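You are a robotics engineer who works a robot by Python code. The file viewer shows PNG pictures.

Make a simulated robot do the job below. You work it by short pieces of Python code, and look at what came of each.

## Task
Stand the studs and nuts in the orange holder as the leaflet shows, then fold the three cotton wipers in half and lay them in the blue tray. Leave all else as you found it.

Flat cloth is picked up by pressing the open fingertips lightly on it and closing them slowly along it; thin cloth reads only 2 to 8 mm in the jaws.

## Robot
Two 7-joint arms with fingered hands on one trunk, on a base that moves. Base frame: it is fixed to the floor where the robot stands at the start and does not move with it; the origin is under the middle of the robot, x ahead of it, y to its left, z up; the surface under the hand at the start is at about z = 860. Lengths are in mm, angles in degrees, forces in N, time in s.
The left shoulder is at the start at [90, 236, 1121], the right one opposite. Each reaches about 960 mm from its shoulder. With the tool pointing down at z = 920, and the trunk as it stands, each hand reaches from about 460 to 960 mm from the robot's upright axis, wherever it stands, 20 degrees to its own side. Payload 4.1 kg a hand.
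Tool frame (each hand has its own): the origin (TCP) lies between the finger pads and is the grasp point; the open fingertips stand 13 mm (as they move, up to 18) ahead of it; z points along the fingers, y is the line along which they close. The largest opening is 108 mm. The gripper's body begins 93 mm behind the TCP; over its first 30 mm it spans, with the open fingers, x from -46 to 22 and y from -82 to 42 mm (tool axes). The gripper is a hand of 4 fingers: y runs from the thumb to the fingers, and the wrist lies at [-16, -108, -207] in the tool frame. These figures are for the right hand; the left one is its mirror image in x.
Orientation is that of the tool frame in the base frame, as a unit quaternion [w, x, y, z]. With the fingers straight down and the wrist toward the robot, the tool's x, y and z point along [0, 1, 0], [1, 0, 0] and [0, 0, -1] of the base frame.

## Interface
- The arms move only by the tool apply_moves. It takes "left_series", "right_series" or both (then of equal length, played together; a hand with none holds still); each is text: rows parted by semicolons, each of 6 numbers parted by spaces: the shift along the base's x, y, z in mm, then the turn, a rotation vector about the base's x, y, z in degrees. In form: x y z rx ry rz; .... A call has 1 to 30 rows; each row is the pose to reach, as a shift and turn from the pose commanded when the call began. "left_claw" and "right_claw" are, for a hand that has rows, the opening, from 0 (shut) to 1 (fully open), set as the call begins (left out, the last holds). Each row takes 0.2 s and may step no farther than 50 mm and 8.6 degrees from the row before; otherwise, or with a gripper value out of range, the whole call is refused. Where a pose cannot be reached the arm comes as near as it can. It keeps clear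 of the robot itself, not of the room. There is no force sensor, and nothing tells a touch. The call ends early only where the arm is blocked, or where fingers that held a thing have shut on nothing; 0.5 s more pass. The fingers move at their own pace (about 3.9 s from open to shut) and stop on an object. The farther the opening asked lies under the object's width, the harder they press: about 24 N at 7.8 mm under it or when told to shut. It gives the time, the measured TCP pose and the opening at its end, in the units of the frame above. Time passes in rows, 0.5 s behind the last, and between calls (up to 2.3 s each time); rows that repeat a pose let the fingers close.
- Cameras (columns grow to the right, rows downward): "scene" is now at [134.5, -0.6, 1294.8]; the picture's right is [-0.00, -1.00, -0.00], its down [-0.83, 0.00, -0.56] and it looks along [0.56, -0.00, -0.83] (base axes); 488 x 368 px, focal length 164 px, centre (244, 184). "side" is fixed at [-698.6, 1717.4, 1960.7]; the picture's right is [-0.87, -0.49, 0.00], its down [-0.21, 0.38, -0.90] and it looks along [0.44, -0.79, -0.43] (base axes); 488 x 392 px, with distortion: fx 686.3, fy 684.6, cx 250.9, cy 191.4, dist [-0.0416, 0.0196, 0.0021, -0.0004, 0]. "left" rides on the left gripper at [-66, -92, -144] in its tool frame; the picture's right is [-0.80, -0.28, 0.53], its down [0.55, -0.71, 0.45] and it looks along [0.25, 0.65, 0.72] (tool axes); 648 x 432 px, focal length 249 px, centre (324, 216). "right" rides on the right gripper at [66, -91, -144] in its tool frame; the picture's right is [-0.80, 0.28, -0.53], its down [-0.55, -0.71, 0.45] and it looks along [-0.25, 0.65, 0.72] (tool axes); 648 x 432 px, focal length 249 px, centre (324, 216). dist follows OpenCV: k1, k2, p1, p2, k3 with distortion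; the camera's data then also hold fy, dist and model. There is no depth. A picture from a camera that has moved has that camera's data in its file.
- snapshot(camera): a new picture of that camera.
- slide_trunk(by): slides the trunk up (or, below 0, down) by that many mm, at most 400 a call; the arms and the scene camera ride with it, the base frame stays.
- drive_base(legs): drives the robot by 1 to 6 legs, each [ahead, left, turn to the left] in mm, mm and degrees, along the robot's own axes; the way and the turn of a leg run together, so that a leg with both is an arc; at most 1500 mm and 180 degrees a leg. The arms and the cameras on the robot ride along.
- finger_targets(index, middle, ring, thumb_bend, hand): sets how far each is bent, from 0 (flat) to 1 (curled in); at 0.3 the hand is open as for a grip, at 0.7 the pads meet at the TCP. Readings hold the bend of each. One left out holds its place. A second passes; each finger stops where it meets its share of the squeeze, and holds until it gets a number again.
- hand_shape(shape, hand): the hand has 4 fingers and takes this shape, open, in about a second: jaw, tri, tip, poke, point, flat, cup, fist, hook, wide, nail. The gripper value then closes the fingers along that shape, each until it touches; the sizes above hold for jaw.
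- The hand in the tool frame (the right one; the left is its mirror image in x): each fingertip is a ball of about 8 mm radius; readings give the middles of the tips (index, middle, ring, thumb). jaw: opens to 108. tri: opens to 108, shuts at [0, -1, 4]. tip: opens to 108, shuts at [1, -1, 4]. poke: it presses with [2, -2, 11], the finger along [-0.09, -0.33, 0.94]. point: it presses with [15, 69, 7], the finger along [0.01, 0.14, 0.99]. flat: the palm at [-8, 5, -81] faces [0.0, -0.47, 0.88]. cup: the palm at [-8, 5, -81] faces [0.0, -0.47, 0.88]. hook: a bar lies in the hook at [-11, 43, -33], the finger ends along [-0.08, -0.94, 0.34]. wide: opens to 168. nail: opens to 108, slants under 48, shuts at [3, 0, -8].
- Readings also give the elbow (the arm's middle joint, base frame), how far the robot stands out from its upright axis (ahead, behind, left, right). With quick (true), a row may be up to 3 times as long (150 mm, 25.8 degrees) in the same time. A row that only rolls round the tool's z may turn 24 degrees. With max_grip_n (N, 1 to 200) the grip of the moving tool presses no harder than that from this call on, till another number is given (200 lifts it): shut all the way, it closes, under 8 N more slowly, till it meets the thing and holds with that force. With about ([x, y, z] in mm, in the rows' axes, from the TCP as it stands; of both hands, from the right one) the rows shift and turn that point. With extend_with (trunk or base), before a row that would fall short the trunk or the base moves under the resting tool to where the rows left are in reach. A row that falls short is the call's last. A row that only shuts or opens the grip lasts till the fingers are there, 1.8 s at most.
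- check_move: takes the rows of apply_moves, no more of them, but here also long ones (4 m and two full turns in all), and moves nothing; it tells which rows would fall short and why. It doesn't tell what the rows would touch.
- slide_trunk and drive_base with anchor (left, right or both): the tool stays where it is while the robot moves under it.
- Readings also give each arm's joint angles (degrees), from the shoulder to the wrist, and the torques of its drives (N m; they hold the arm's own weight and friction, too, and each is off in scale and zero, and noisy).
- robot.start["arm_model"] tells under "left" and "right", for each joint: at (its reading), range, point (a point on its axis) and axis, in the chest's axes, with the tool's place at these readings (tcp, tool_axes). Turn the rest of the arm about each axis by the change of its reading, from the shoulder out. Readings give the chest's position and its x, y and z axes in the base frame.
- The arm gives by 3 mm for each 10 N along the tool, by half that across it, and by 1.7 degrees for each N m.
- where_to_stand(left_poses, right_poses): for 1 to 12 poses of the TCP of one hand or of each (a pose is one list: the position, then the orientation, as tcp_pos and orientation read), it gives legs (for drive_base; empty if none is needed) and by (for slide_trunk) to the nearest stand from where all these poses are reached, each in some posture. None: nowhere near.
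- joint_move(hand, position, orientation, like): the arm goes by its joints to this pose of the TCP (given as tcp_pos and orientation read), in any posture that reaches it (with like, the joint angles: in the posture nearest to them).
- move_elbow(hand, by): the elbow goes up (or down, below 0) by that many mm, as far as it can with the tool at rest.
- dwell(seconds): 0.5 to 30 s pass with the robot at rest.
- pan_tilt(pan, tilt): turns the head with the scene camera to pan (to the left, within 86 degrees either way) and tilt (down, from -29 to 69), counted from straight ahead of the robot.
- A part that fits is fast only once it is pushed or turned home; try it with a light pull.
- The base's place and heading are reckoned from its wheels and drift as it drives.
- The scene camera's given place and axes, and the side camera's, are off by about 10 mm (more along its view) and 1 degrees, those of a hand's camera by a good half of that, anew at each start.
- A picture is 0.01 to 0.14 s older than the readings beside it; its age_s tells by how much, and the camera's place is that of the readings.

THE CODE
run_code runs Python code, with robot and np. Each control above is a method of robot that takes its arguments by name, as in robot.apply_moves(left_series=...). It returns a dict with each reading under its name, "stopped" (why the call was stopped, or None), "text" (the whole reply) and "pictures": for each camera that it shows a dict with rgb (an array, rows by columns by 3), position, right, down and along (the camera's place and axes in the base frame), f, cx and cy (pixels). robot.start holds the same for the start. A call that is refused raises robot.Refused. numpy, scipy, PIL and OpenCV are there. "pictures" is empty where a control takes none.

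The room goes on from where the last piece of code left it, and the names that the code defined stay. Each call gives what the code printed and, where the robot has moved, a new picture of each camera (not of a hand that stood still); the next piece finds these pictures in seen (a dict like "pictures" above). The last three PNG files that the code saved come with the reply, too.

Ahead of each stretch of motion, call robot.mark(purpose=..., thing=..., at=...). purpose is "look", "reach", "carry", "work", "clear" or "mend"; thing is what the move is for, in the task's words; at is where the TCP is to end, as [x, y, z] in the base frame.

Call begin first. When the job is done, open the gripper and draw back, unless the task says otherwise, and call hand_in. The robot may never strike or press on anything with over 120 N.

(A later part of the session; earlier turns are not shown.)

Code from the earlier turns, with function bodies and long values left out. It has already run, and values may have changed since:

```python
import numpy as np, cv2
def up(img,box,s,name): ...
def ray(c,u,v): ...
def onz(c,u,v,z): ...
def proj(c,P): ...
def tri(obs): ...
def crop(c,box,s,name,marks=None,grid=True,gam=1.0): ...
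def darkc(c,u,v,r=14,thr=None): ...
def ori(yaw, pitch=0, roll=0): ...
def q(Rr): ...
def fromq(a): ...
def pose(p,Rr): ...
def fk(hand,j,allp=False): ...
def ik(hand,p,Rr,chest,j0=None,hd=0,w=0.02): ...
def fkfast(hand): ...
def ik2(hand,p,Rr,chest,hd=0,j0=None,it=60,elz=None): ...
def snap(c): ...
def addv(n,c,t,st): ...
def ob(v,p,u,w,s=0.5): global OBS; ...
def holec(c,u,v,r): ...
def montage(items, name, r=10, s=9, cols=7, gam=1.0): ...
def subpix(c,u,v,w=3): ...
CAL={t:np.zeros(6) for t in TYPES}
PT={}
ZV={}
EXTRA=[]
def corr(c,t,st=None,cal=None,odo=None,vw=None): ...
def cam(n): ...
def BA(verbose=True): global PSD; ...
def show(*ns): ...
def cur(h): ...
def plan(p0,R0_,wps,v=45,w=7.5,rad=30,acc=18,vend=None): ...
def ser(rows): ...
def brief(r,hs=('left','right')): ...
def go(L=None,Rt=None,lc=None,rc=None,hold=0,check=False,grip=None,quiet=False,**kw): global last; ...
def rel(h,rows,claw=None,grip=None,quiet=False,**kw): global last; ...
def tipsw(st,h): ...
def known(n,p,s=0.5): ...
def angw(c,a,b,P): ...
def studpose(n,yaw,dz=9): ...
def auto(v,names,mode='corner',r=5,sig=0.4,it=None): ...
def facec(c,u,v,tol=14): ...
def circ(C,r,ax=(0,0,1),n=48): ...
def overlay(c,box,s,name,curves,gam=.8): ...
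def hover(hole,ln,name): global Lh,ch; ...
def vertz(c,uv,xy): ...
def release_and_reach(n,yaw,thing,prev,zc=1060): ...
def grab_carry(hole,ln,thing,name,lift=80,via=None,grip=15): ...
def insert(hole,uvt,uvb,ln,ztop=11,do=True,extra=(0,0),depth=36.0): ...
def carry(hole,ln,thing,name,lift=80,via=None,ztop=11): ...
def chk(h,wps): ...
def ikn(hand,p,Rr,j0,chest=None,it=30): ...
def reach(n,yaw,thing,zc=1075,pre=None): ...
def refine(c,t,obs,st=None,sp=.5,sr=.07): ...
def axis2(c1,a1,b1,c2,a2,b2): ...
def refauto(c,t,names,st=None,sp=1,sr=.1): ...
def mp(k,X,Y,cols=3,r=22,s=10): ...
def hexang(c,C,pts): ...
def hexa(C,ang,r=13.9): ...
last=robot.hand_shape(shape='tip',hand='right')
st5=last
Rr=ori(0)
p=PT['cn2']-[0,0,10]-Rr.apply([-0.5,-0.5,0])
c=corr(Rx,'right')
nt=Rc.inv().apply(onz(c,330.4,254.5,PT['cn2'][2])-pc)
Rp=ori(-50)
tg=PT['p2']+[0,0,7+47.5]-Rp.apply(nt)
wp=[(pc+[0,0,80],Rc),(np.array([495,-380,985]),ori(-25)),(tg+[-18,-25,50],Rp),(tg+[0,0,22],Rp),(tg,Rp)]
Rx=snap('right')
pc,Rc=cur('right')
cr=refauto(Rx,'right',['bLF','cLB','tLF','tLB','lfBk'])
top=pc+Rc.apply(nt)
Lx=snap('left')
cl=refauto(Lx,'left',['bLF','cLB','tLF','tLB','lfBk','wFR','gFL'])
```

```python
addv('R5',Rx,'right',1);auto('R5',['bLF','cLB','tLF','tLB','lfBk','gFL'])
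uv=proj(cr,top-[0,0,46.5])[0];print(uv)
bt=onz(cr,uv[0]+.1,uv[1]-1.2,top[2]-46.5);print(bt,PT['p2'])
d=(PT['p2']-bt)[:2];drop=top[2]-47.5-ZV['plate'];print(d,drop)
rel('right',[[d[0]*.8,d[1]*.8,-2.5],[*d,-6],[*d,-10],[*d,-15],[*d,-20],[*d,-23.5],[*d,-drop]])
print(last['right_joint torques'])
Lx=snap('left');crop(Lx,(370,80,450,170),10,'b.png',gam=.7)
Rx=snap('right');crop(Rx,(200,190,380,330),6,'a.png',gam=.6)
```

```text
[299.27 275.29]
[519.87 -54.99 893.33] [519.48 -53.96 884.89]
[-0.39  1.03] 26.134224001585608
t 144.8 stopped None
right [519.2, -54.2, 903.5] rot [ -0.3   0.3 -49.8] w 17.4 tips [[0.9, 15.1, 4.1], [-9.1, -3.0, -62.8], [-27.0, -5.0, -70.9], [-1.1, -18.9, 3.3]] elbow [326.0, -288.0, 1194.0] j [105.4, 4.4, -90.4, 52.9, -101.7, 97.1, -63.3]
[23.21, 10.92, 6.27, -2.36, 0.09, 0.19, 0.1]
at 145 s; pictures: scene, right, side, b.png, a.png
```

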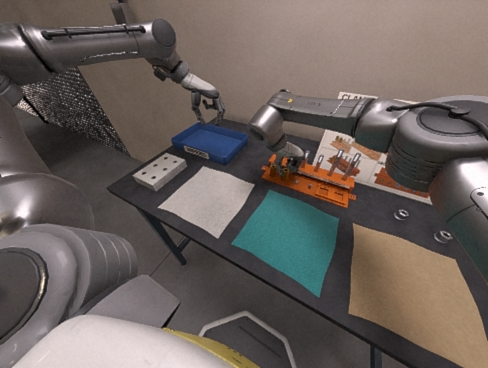

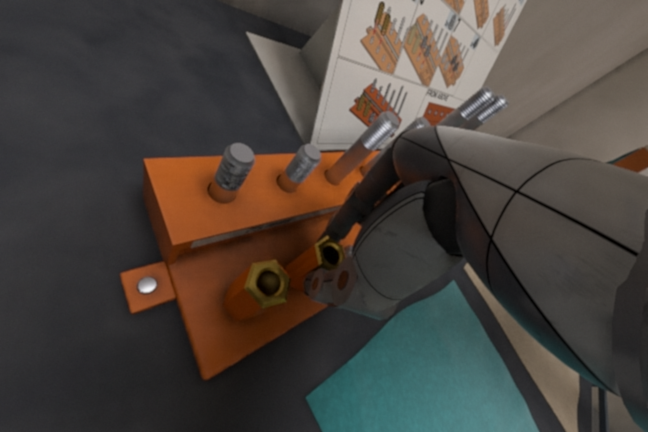

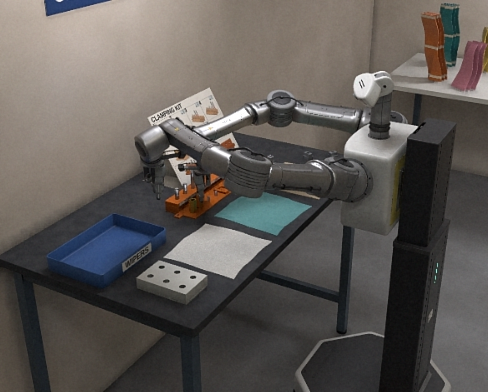

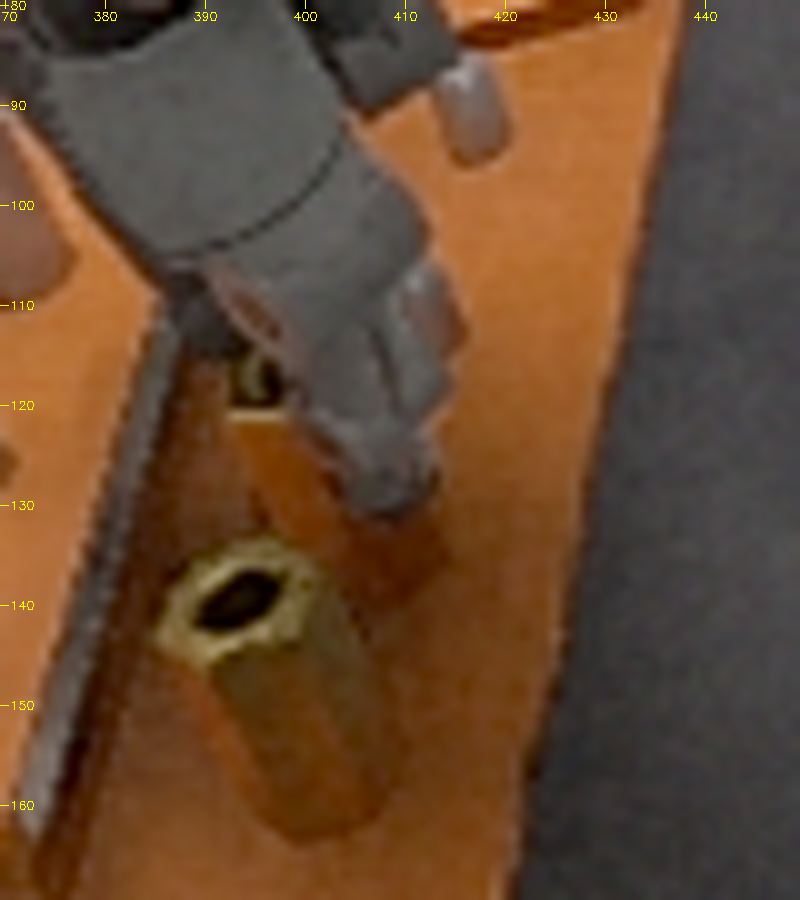

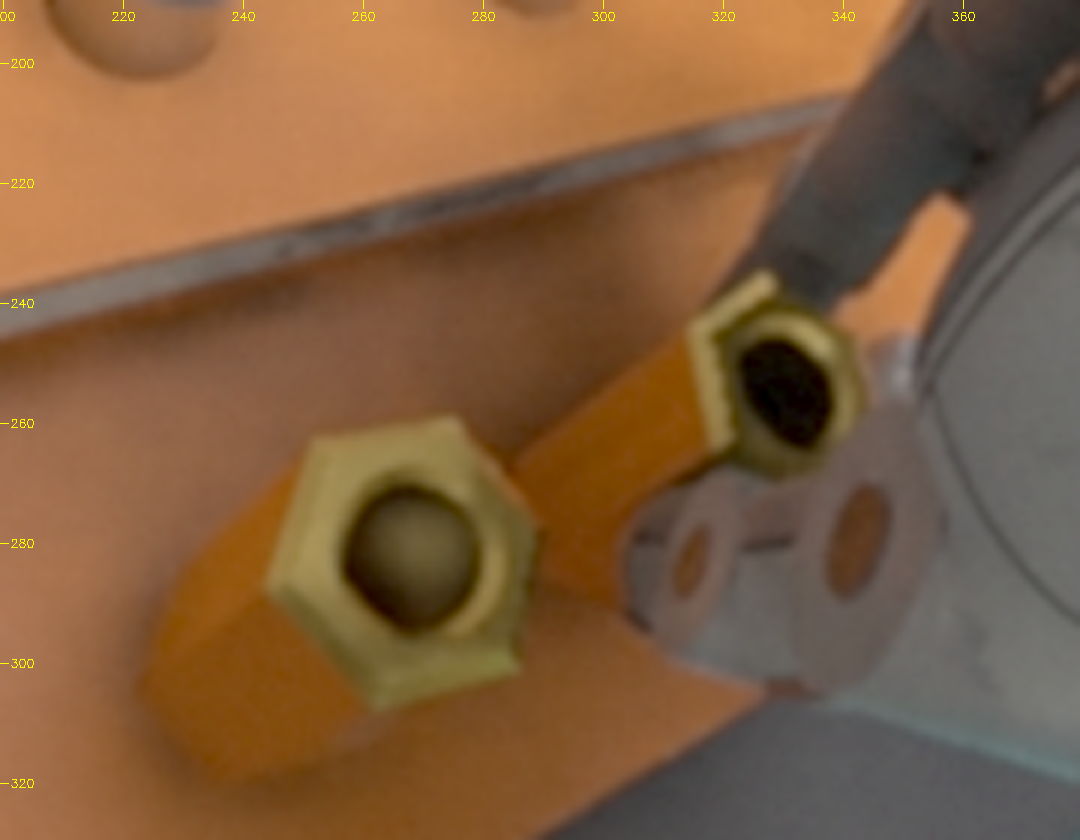

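```python
def rel_and_hover(n,yaw,thing,prev,zg,claw=0.28,claw2=0.40,h=35,via=None):
    p0,R0c=cur('right')
    robot.mark(purpose='clear',thing=prev,at=(p0+[-15,0,70]).round(0).tolist())
    rel('right',[[0,0,0]],claw=claw,quiet=True)
    p0,R0c=cur('right');Rr=ori(yaw);p=np.r_[PT[n][:2],zg]-Rr.apply([0,-0.8,0])
    robot.mark(purpose='reach',thing=thing,at=p.round(0).tolist())
    # rise first with the narrow opening, open wider on the way
    go(Rt=[(np.r_[p0[:2],p0[2]+32],R0c),(np.array([p0[0]-22,p0[1]-15,965]),R0c)],rad=15,vend=25,quiet=True) if False else None
    wp=[(p0+[0,0,40],R0c),(np.array([p0[0]-25,p0[1]-25,972]),R0c)]+(via or [])+[(p+[-8,10,h+45],Rr),(p+[0,0,h],Rr)]
    go(Rt=wp,rad=25,rc=None)
    return p,Rr
BA(False);print(CAL['right'])
p,Rr=rel_and_hover('f1',-23,'flange nut','coupling nut',881.5,claw=0.3,via=[(np.array([497,-330,972]),ori(-35))])
Rx=snap('right');c=corr(Rx,'right')
overlay(c,(250,210,370,330),9,'a.png',[hexa(PT['f1']-[0,0,1],7),circ(PT['f1'],7)],gam=.7)
Lx=snap('left');crop(Lx,(340,20,460,190),6,'b.png',gam=.7)
```

```text
[-0.01  6.46  2.84  0.28  0.46  0.51]
t 150.0 stopped None
right [537.2, -443.1, 916.0] rot [ -0.1  -0.2 -22.8] w 34.9 tips [[0.2, 23.2, 3.5], [-9.1, -4.1, -51.2], [-27.8, -8.1, -59.5], [-1.8, -23.9, 3.6]] elbow [249.0, -676.0, 1233.0] j [95.2, 65.9, -92.8, 102.0, -114.5, 70.2, -93.6]
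at 150 s; pictures: scene, right, side, a.png, b.png
```

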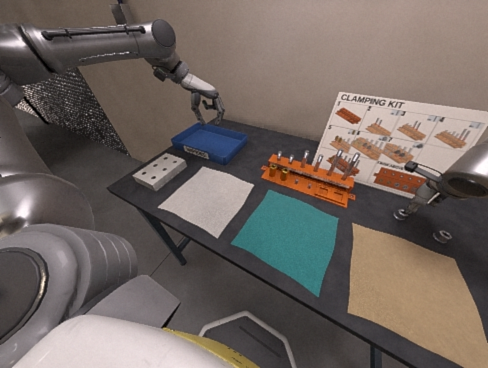

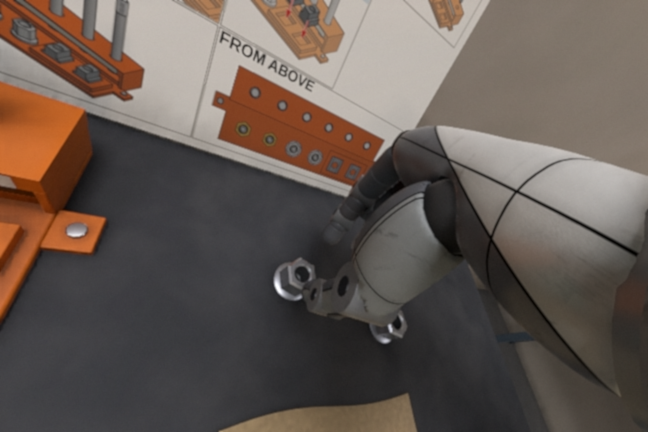

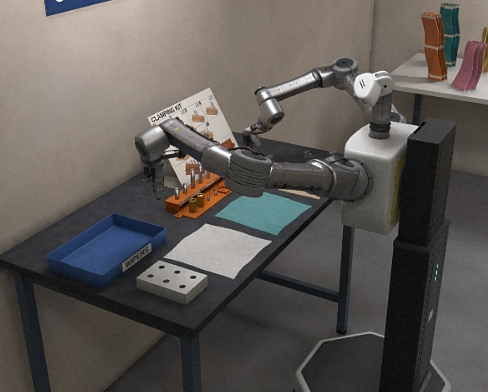

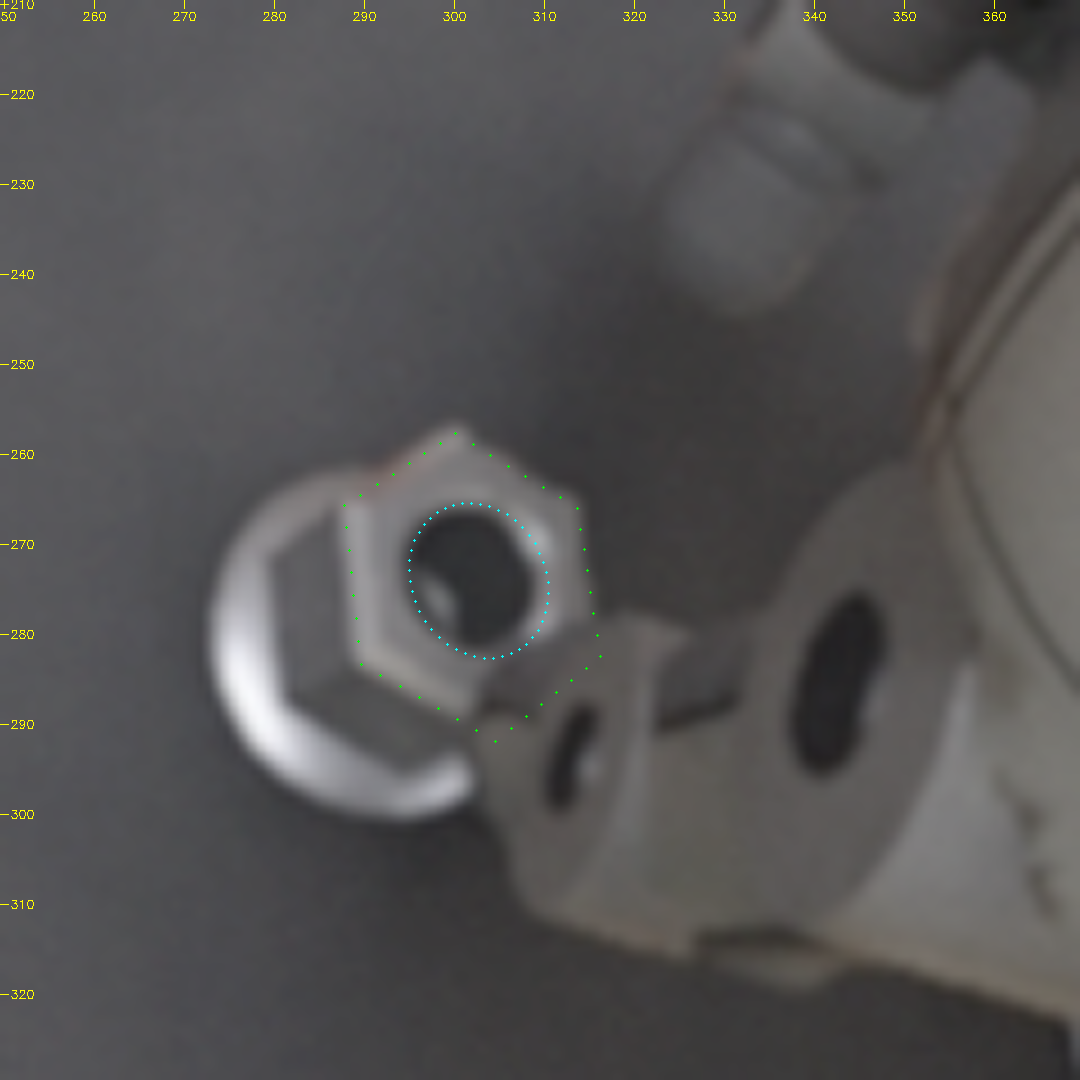

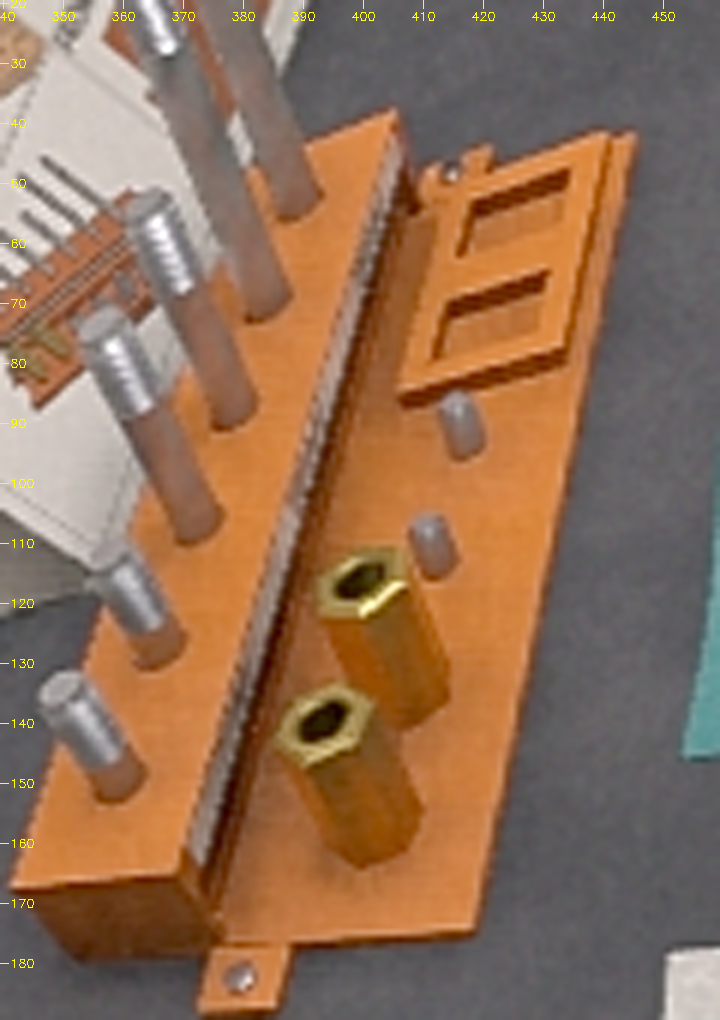

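```python
def pinch(n,uv,yaw,zg,claw=0.1,roll=8,ang=None):
    global nt,nR
    c=corr(snap('right'),'right');C=onz(c,*uv,PT[n][2]);print('seen',C,PT[n])
    Rr=ori(yaw,roll=roll);p=np.r_[C[:2],zg-4]-Rr.apply([0.3,-0.8,4])
    go(Rt=[(p+[0,0,18],Rr),(p,Rr)],vend=4,v=20)
    if np.linalg.norm(cur('right')[0]-p)>2.2: print('off');return
    rel('right',[[0,0,0]],claw=claw,grip=15)
    pc,Rc=cur('right');nt=Rc.inv().apply(C-pc);print(nt);return C
C=pinch('f1',(302.3,273.7),-23,881.5)
Rx=snap('right');c=corr(Rx,'right')
overlay(c,(270,205,380,315),9,'a.png',[hexa(C-[0,0,1],7),circ(C,7),circ(C-[0,0,20],17.2)],gam=.7)
```

```text
seen [ 536.03 -443.01  884.04] [ 535.98 -443.45  884.04]
t 151.1 stopped None
right [536.8, -444.9, 881.9] rot [  7.8  -1.6 -22.9] w 34.9 tips [[0.2, 23.2, 3.5], [-9.1, -4.1, -51.2], [-27.8, -8.1, -59.5], [-1.8, -23.9, 3.6]] elbow [237.0, -697.0, 1209.0] j [89.5, 68.6, -91.7, 104.2, -118.9, 61.7, -88.1]
t 152.4 stopped None
right [536.8, -444.8, 881.1] rot [  7.9  -1.7 -22.9] w 25.5 tips [[-0.4, 17.6, 2.7], [-8.6, -4.2, -57.8], [-27.2, -7.7, -66.4], [0.3, -16.5, 2.0]] elbow [237.0, -697.0, 1209.0] j [89.4, 68.6, -91.7, 104.2, -119.0, 61.6, -88.0]
[ 1.75 -1.4  -2.72]
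at 152 s; pictures: scene, right, side, a.png
```

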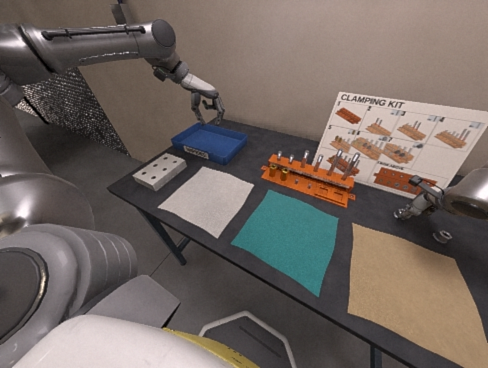

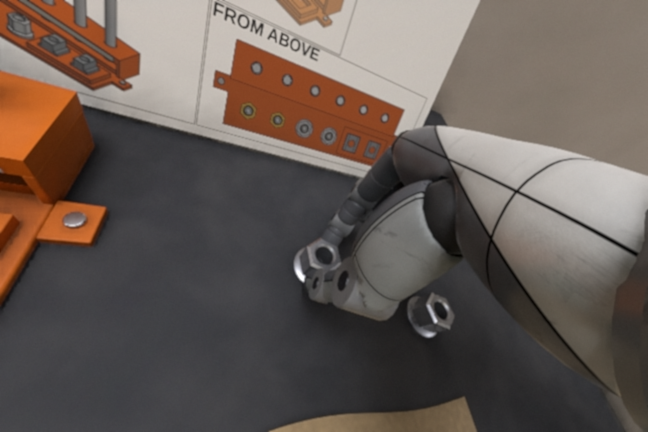

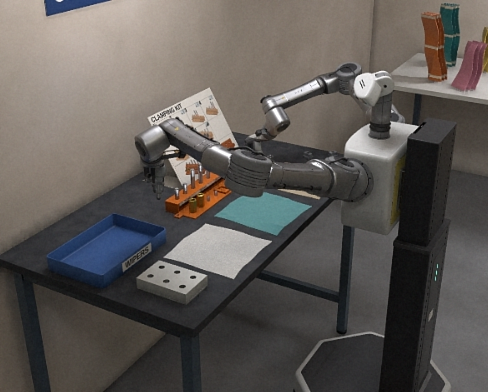

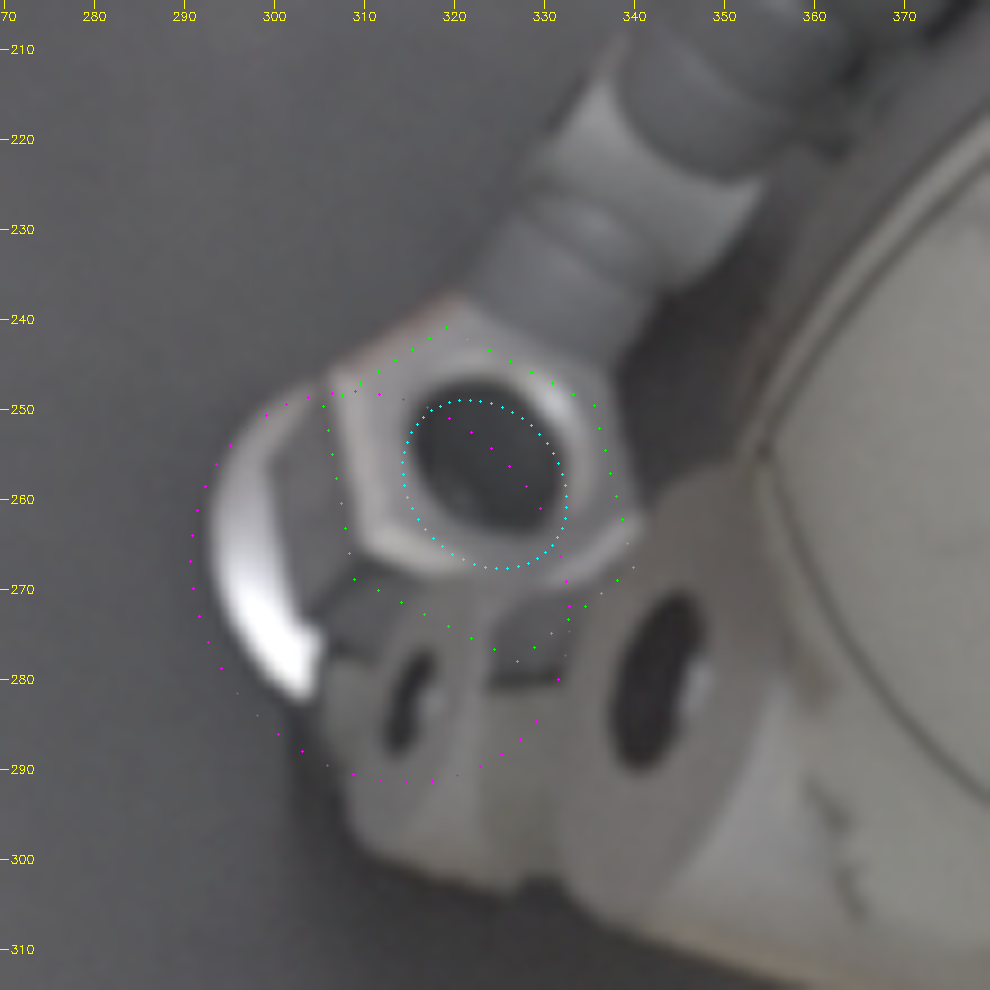

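```python
def carry_nut(uv,ztop,hgt,peg,yaw,thing,roll=8,gap=7,via=None):
    global nt,top,cr,cl
    pc,Rc=cur('right');c=corr(snap('right'),'right')
    nt=Rc.inv().apply(onz(c,*uv,ztop)-pc);print(nt)
    Rp=ori(yaw,roll=roll);tg=PT[peg]+[0,0,gap+hgt]-Rp.apply(nt)
    wp=[(np.r_[pc[:2],945],Rc)]+(via or [])+[(tg+[-22,-30,42],Rp),(tg+[0,0,20],Rp),(tg,Rp)]
    robot.mark(purpose='carry',thing=thing,at=(tg-[0,0,gap+18]).round(0).tolist())
    go(Rt=wp,rad=25,acc=14)
    Rx=snap('right');pc,Rc=cur('right')
    cr=refauto(Rx,'right',['bLF','cLB','tLF','tLB','lfBk','gFL'])
    top=pc+Rc.apply(nt)
    overlay(cr,(255,215,365,315),11,'a.png',[hexa(top-[0,0,1],yaw+30),circ(top,7),circ(top-[0,0,hgt-2],16.5),circ(PT[peg]-[0,0,18.5],6.3)],gam=.6)
    Lx=snap('left');cl=refauto(Lx,'left',['bLF','cLB','tLF','tLB','lfBk','wFR','gFL'])
    u,v=proj(cl,PT[peg])[0].astype(int)
    overlay(cl,(u-30,v-35,u+30,v+25),15,'b.png',[circ(top-[0,0,hgt-1],16.5,n=24),circ(PT[peg],4.2,n=12)],gam=.7)
carry_nut((324.2,255.3),884,22.5,'p3',-55,'flange nut',via=[(np.array([495,-330,955]),ori(-42,roll=8))])
```

```text
[ 1.85  0.97 -2.67]
t 156.3 stopped None
right [517.5, -103.9, 912.1] rot [  7.3  -3.6 -54.7] w 24.5 tips [[-0.4, 17.6, 2.7], [-9.1, -2.9, -62.8], [-27.2, -5.0, -70.6], [0.3, -16.5, 2.0]] elbow [344.0, -356.0, 1207.0] j [103.6, 15.0, -88.5, 70.2, -105.8, 97.0, -48.3]
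[('cLB', array([ 0.3, -1.7]), array([-0.2, -0. ])), ('tLF', array([ 0.7, -1.9]), array([-0. ,  0.3])), ('tLB', array([ 1. , -2.4]), array([ 0.3, -0.4])), ('lfBk', array([-0.1, -0.5]), array([-0. ,  0.1]))]
[('bLF', array([0.4, 0. ]), array([ 0. , -0.3])), ('cLB', array([0.1, 0.1]), array([-0.2, -0.2])), ('tLF', array([0.6, 0.3]), array([0.2, 0. ])), ('tLB', array([0.4, 0.7]), array([0.1, 0.3])), ('lfBk', array([0.3, 0.2]), array([ 0., -0.])), ('wFR', array([0.3, 0.4]), array([-0.1,  0. ])), ('gFL', array([0.3, 0.6]), array([-0. ,  0.2]))]
at 156 s; pictures: scene, right, side, a.png, b.png
```

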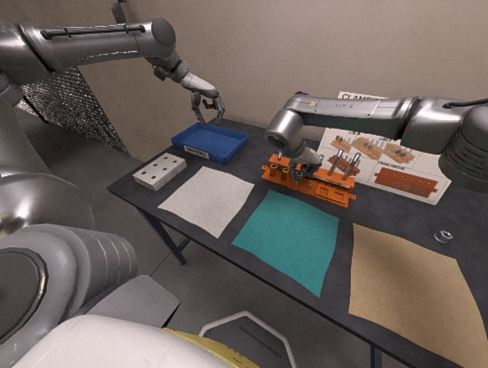

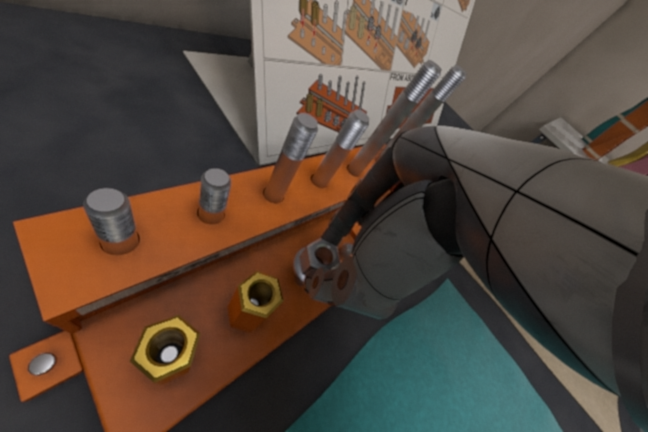

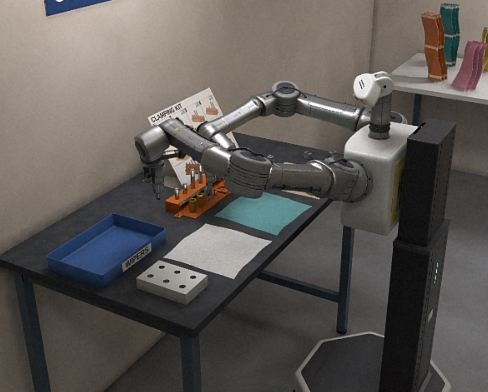

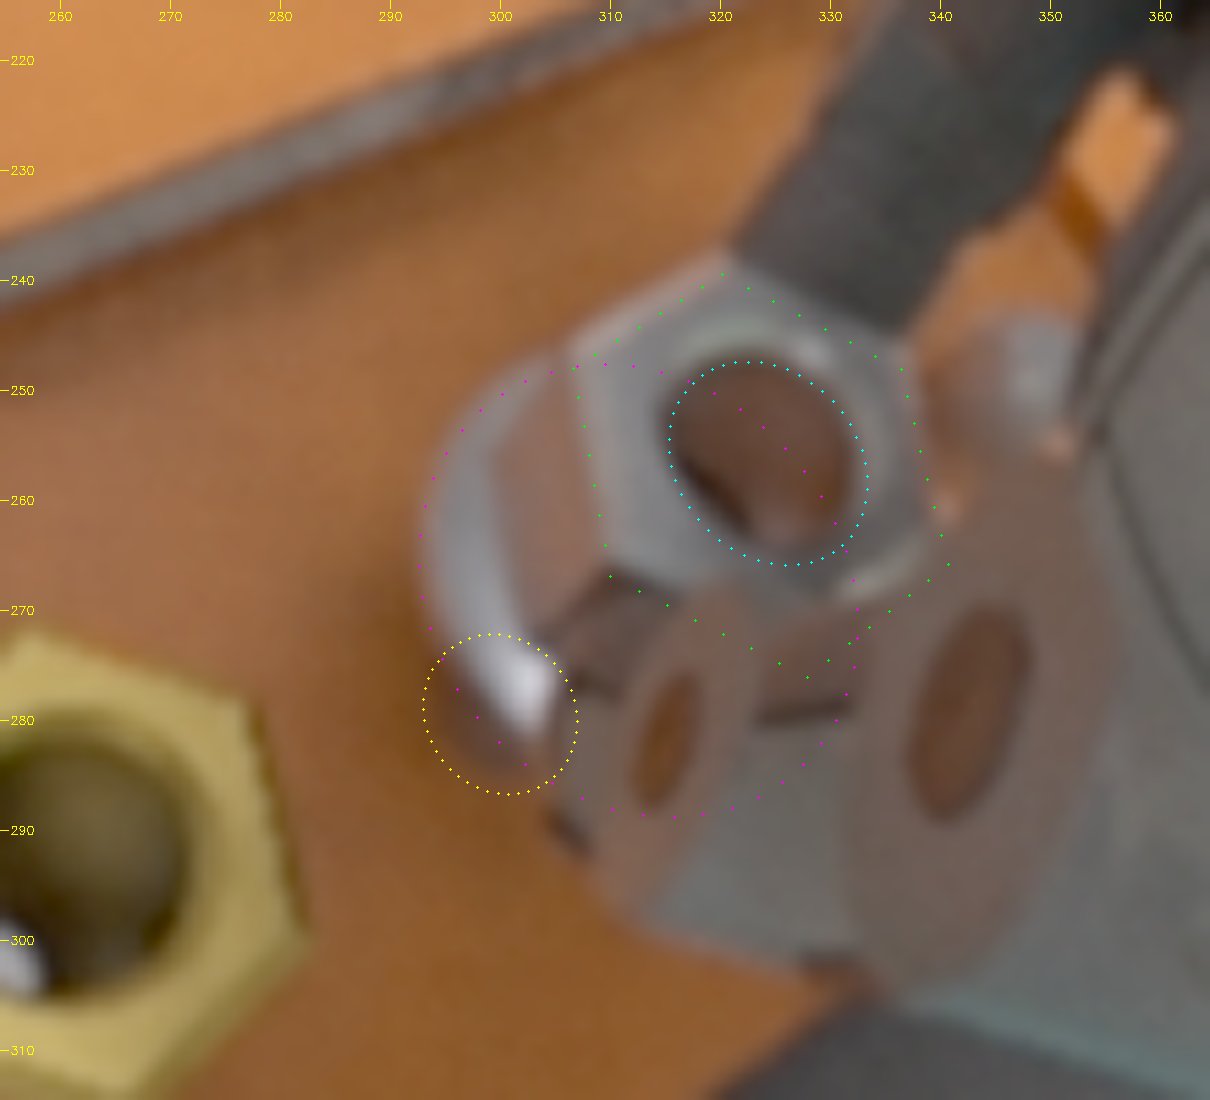

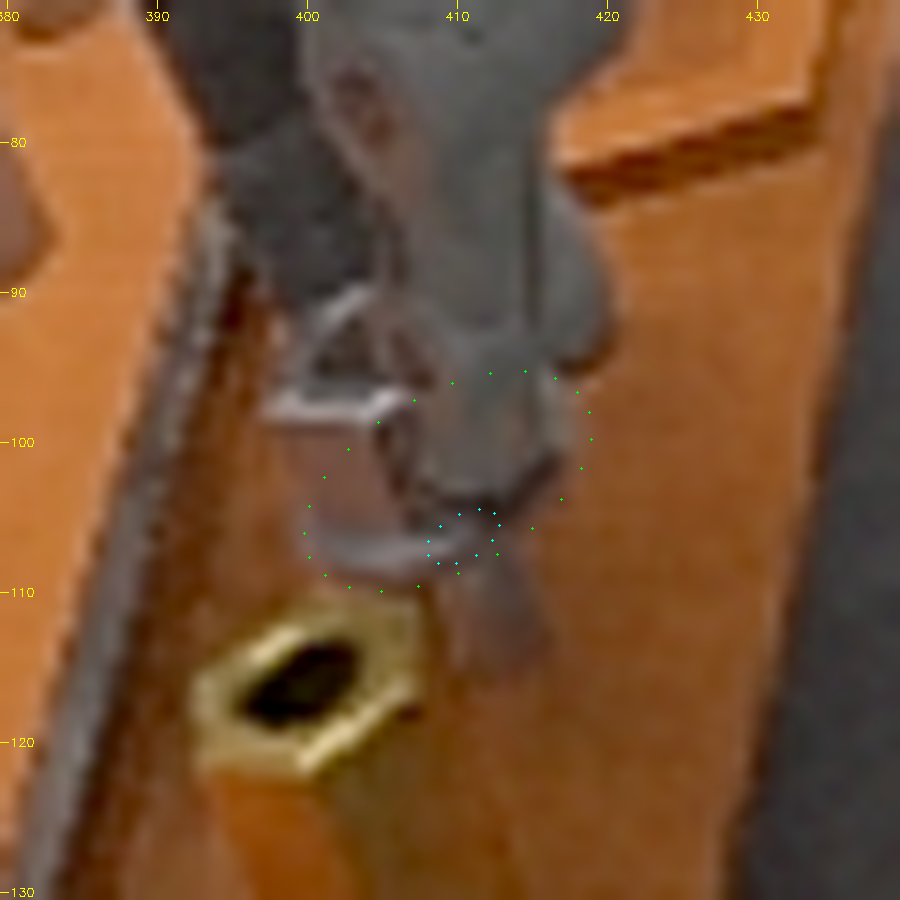

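```python
def lower_nut(uv,hgt,peg):
    tp=onz(cr,*uv,top[2]);d=(PT[peg]-tp)[:2];drop=top[2]-hgt-ZV['plate']-.5;print(tp,d,drop)
    rel('right',[[d[0]*.8,d[1]*.8,-2.5],[*d,-6],[*d,-10],[*d,-15],[*d,-20],[*d,-drop+2],[*d,-drop]])
    print(last['right_joint torques'])
    Lx=snap('left');u,v=proj(cl,PT[peg])[0].astype(int);crop(Lx,(u-40,v-45,u+40,v+35),10,'b.png',gam=.7)
    Rx=snap('right');crop(Rx,(220,170,400,330),6,'a.png',gam=.6)
lower_nut((323.8,255.2),22.5,'p3')
```

```text
[ 520.23 -103.98  914.99] [-0.63  0.22] 25.576139567401356
t 158.2 stopped None
right [516.7, -103.8, 886.8] rot [  7.3  -3.6 -54.7] w 23.2 tips [[0.6, 18.5, 4.2], [-9.1, -2.9, -62.8], [-27.2, -5.0, -70.6], [0.3, -16.5, 2.0]] elbow [346.0, -353.0, 1192.0] j [101.8, 13.9, -89.7, 69.9, -107.0, 95.7, -47.0]
[23.08, 8.59, 7.65, -1.79, 0.04, 0.23, 0.03]
at 158 s; pictures: scene, right, side, b.png, a.png
```

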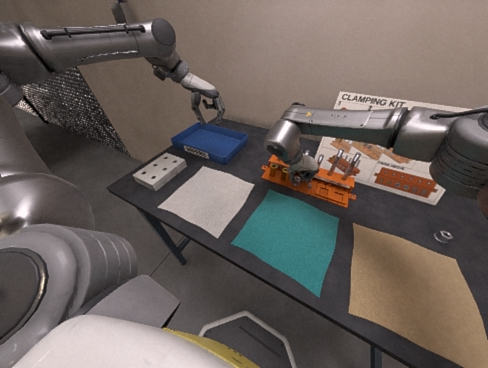

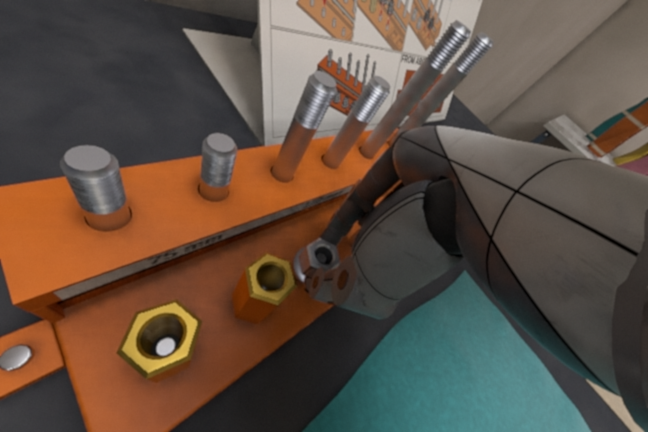

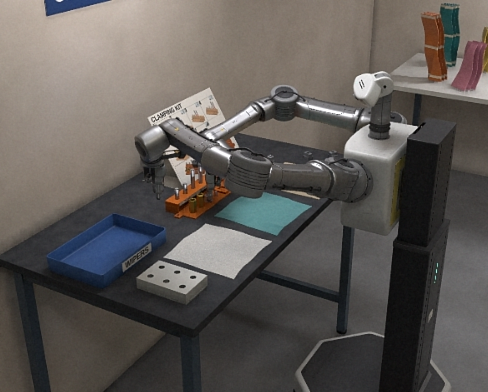

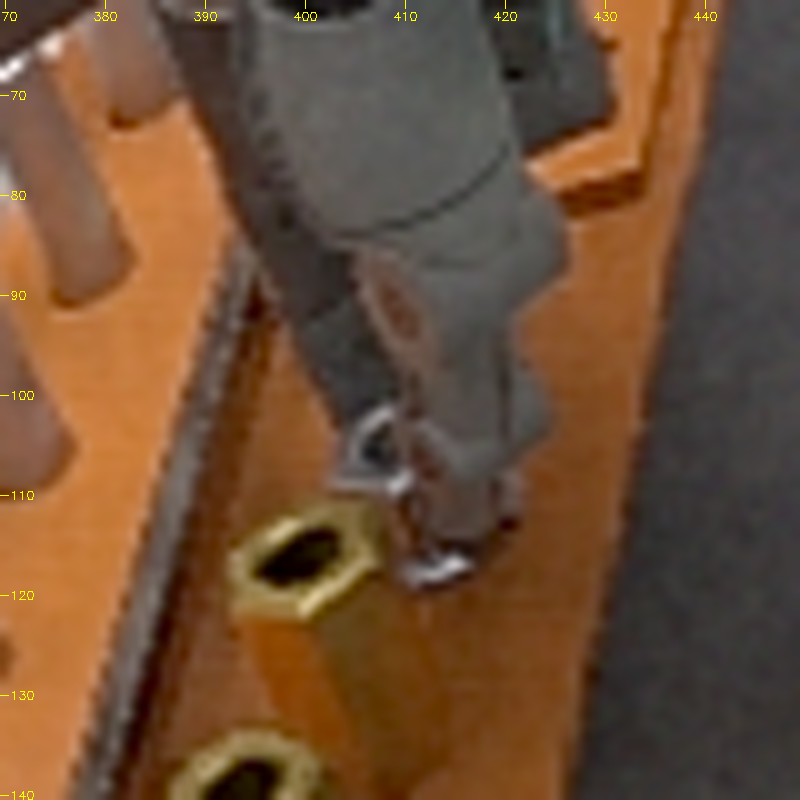

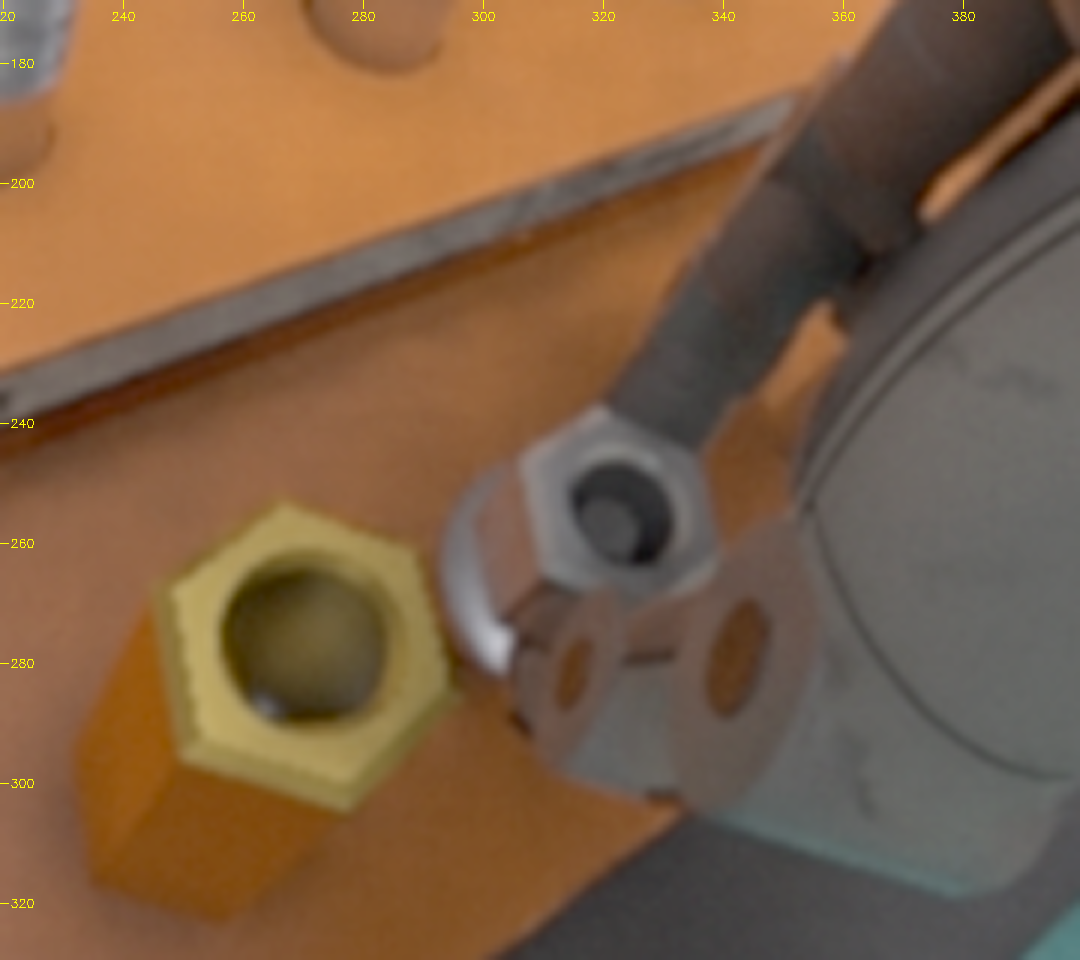

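```python
def rel_and_hover(n,yaw,thing,prev,zg,claw=0.28,h=35,via=None,roll=8):
    p0,R0c=cur('right')
    robot.mark(purpose='clear',thing=prev,at=(p0+[-15,0,70]).round(0).tolist())
    rel('right',[[0,0,0]],claw=claw,quiet=True)
    p0,R0c=cur('right');Rr=ori(yaw,roll=roll);p=np.r_[PT[n][:2],zg-4]-Rr.apply([0.3,0,4])
    robot.mark(purpose='reach',thing=thing,at=p.round(0).tolist())
    wp=[(p0+[0,0,40],R0c),(np.array([p0[0]-25,p0[1]-25,955]),R0c)]+(via or [])+[(p+[-4,10,h+35],Rr),(p+[0,0,h],Rr)]
    go(Rt=wp,rad=25)
    return p,Rr
p,Rr=rel_and_hover('f2',-18,'flange nut','flange nut',881.5,claw=0.29,via=[(np.array([495,-330,955]),ori(-38,roll=8))])
Rx=snap('right');c=corr(Rx,'right')
overlay(c,(250,210,370,330),9,'a.png',[hexa(PT['f2']-[0,0,1],12),circ(PT['f2'],7)],gam=.7)
Lx=snap('left');crop(Lx,(340,20,460,190),6,'b.png',gam=.7)
```

```text
t 163.5 stopped None
right [502.1, -541.1, 915.8] rot [  8.   -1.3 -18.2] w 33.9 tips [[-0.3, 23.2, 3.4], [-9.0, -3.4, -50.1], [-27.3, -6.8, -59.9], [-0.7, -23.5, 2.9]] elbow [145.0, -758.0, 1228.0] j [89.2, 85.4, -92.7, 107.2, -110.7, 52.1, -106.9]
at 164 s; pictures: scene, right, side, a.png, b.png
```

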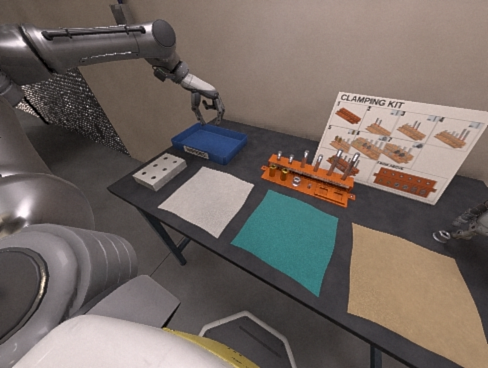

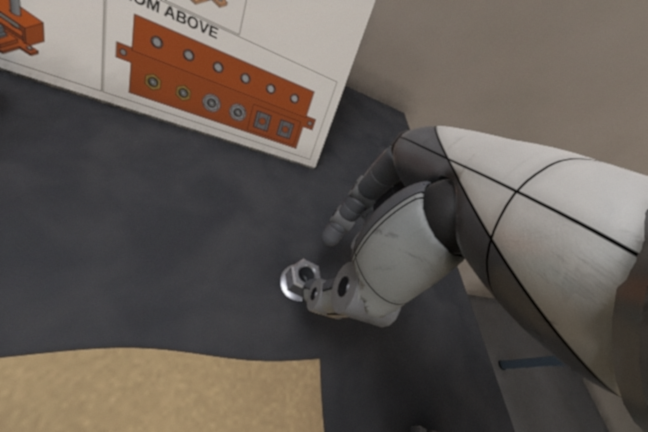

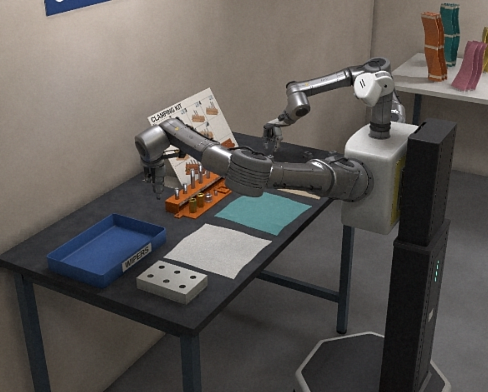

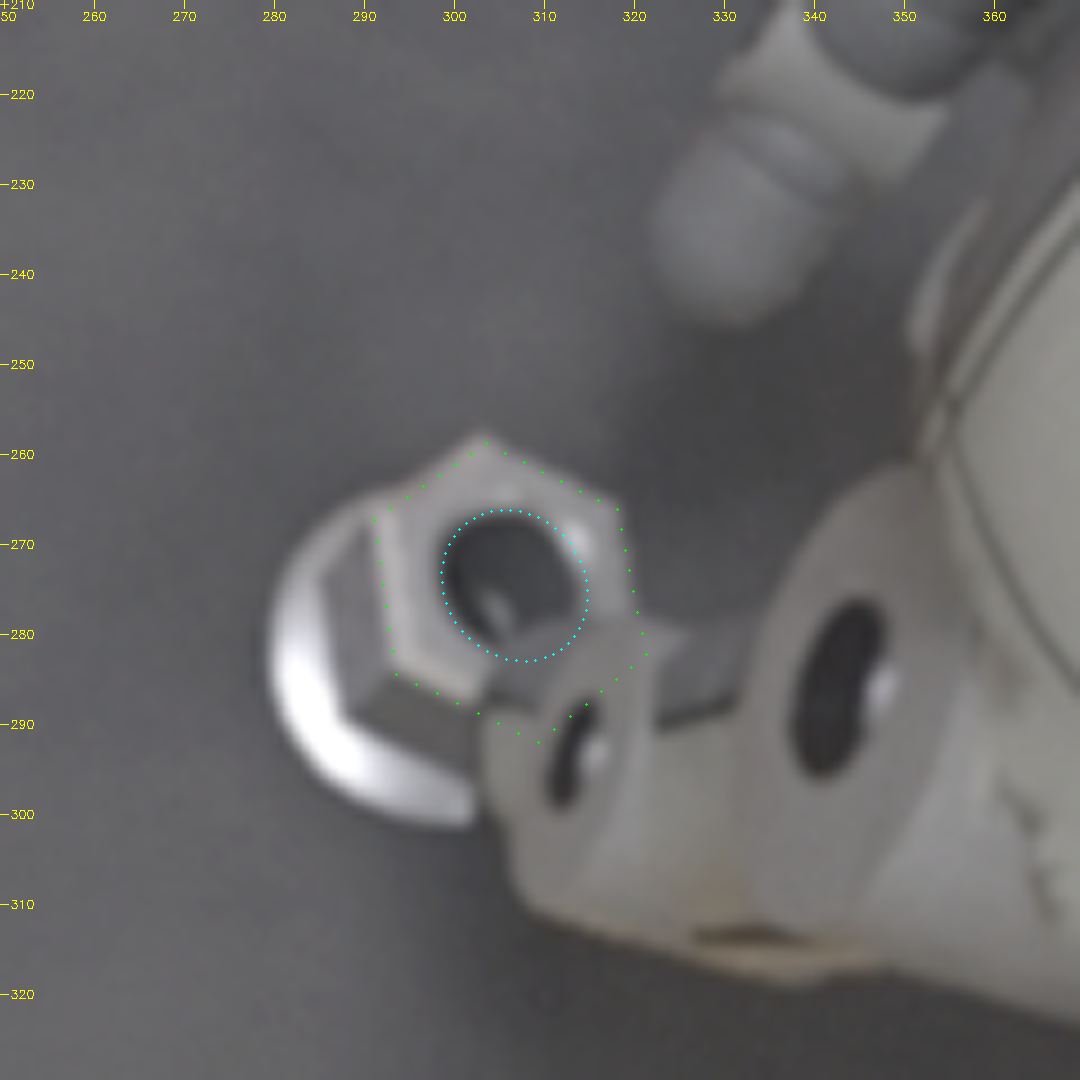

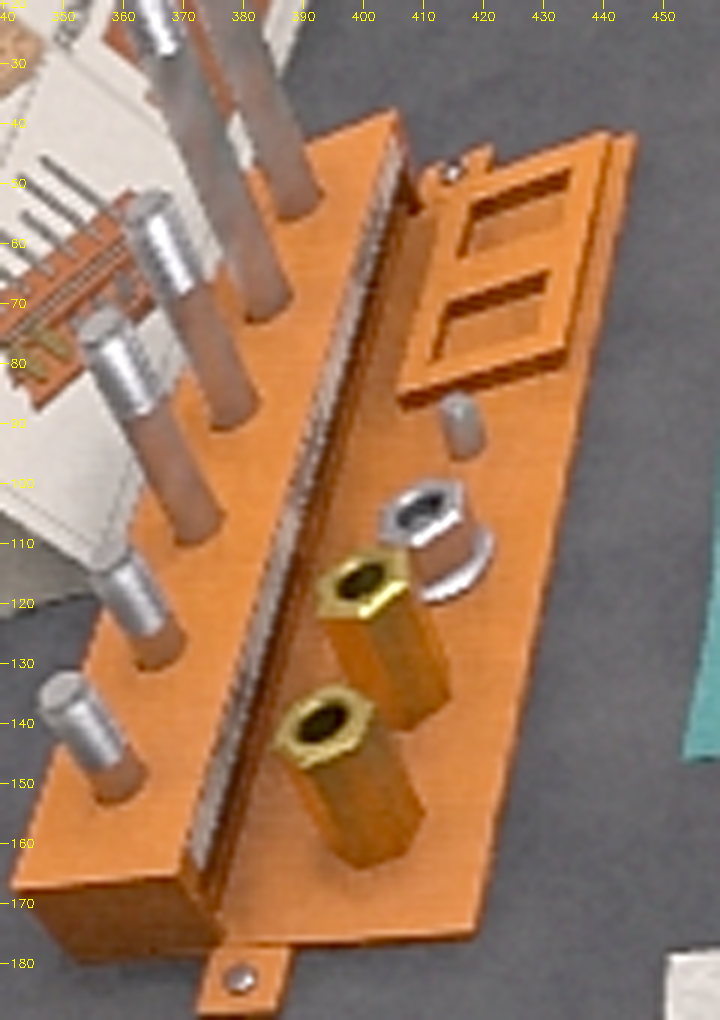

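```python
def pinch(n,uv,yaw,zg,claw=0.1,roll=8,off=(0,0.3)):
    global nt
    c=corr(snap('right'),'right');C=onz(c,*uv,PT[n][2]);print('seen',C,PT[n])
    Rr=ori(yaw,roll=roll);p=np.r_[C[:2],zg-4]-Rr.apply([off[0],off[1],4])
    go(Rt=[(p+[0,0,18],Rr),(p,Rr)],vend=4,v=20)
    if np.linalg.norm(cur('right')[0]-p)>2.2: print('off');return
    rel('right',[[0,0,0]],claw=claw,grip=15)
    pc,Rc=cur('right');nt=Rc.inv().apply(C-pc);print(nt);return C
C=pinch('f2',(306.3,274.2),-18,881.3)
Rx=snap('right');c=corr(Rx,'right')
overlay(c,(270,205,380,315),9,'a.png',[hexa(C-[0,0,1],12),circ(C,7),circ(C-[0,0,20],16.5)],gam=.7)
```

```text
seen [ 502.37 -540.05  884.03] [ 502.29 -540.45  884.03]
t 164.5 stopped None
right [502.3, -540.7, 881.5] rot [  8.   -1.3 -18.2] w 33.9 tips [[-0.3, 23.2, 3.4], [-9.0, -3.4, -50.1], [-27.3, -6.8, -59.9], [-0.7, -23.5, 2.9]] elbow [155.0, -757.0, 1214.0] j [85.9, 83.6, -93.2, 107.2, -115.2, 50.0, -103.4]
t 165.8 stopped None
right [502.2, -540.6, 881.6] rot [  8.   -1.3 -18.2] w 23.1 tips [[0.6, 16.4, 3.1], [-8.7, -3.9, -58.1], [-27.1, -7.5, -65.8], [-0.2, -17.5, 3.1]] elbow [155.0, -757.0, 1214.0] j [85.9, 83.6, -93.2, 107.2, -115.2, 50.0, -103.3]
[ 0.91 -0.01 -2.32]
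at 166 s; pictures: scene, right, side, a.png
```

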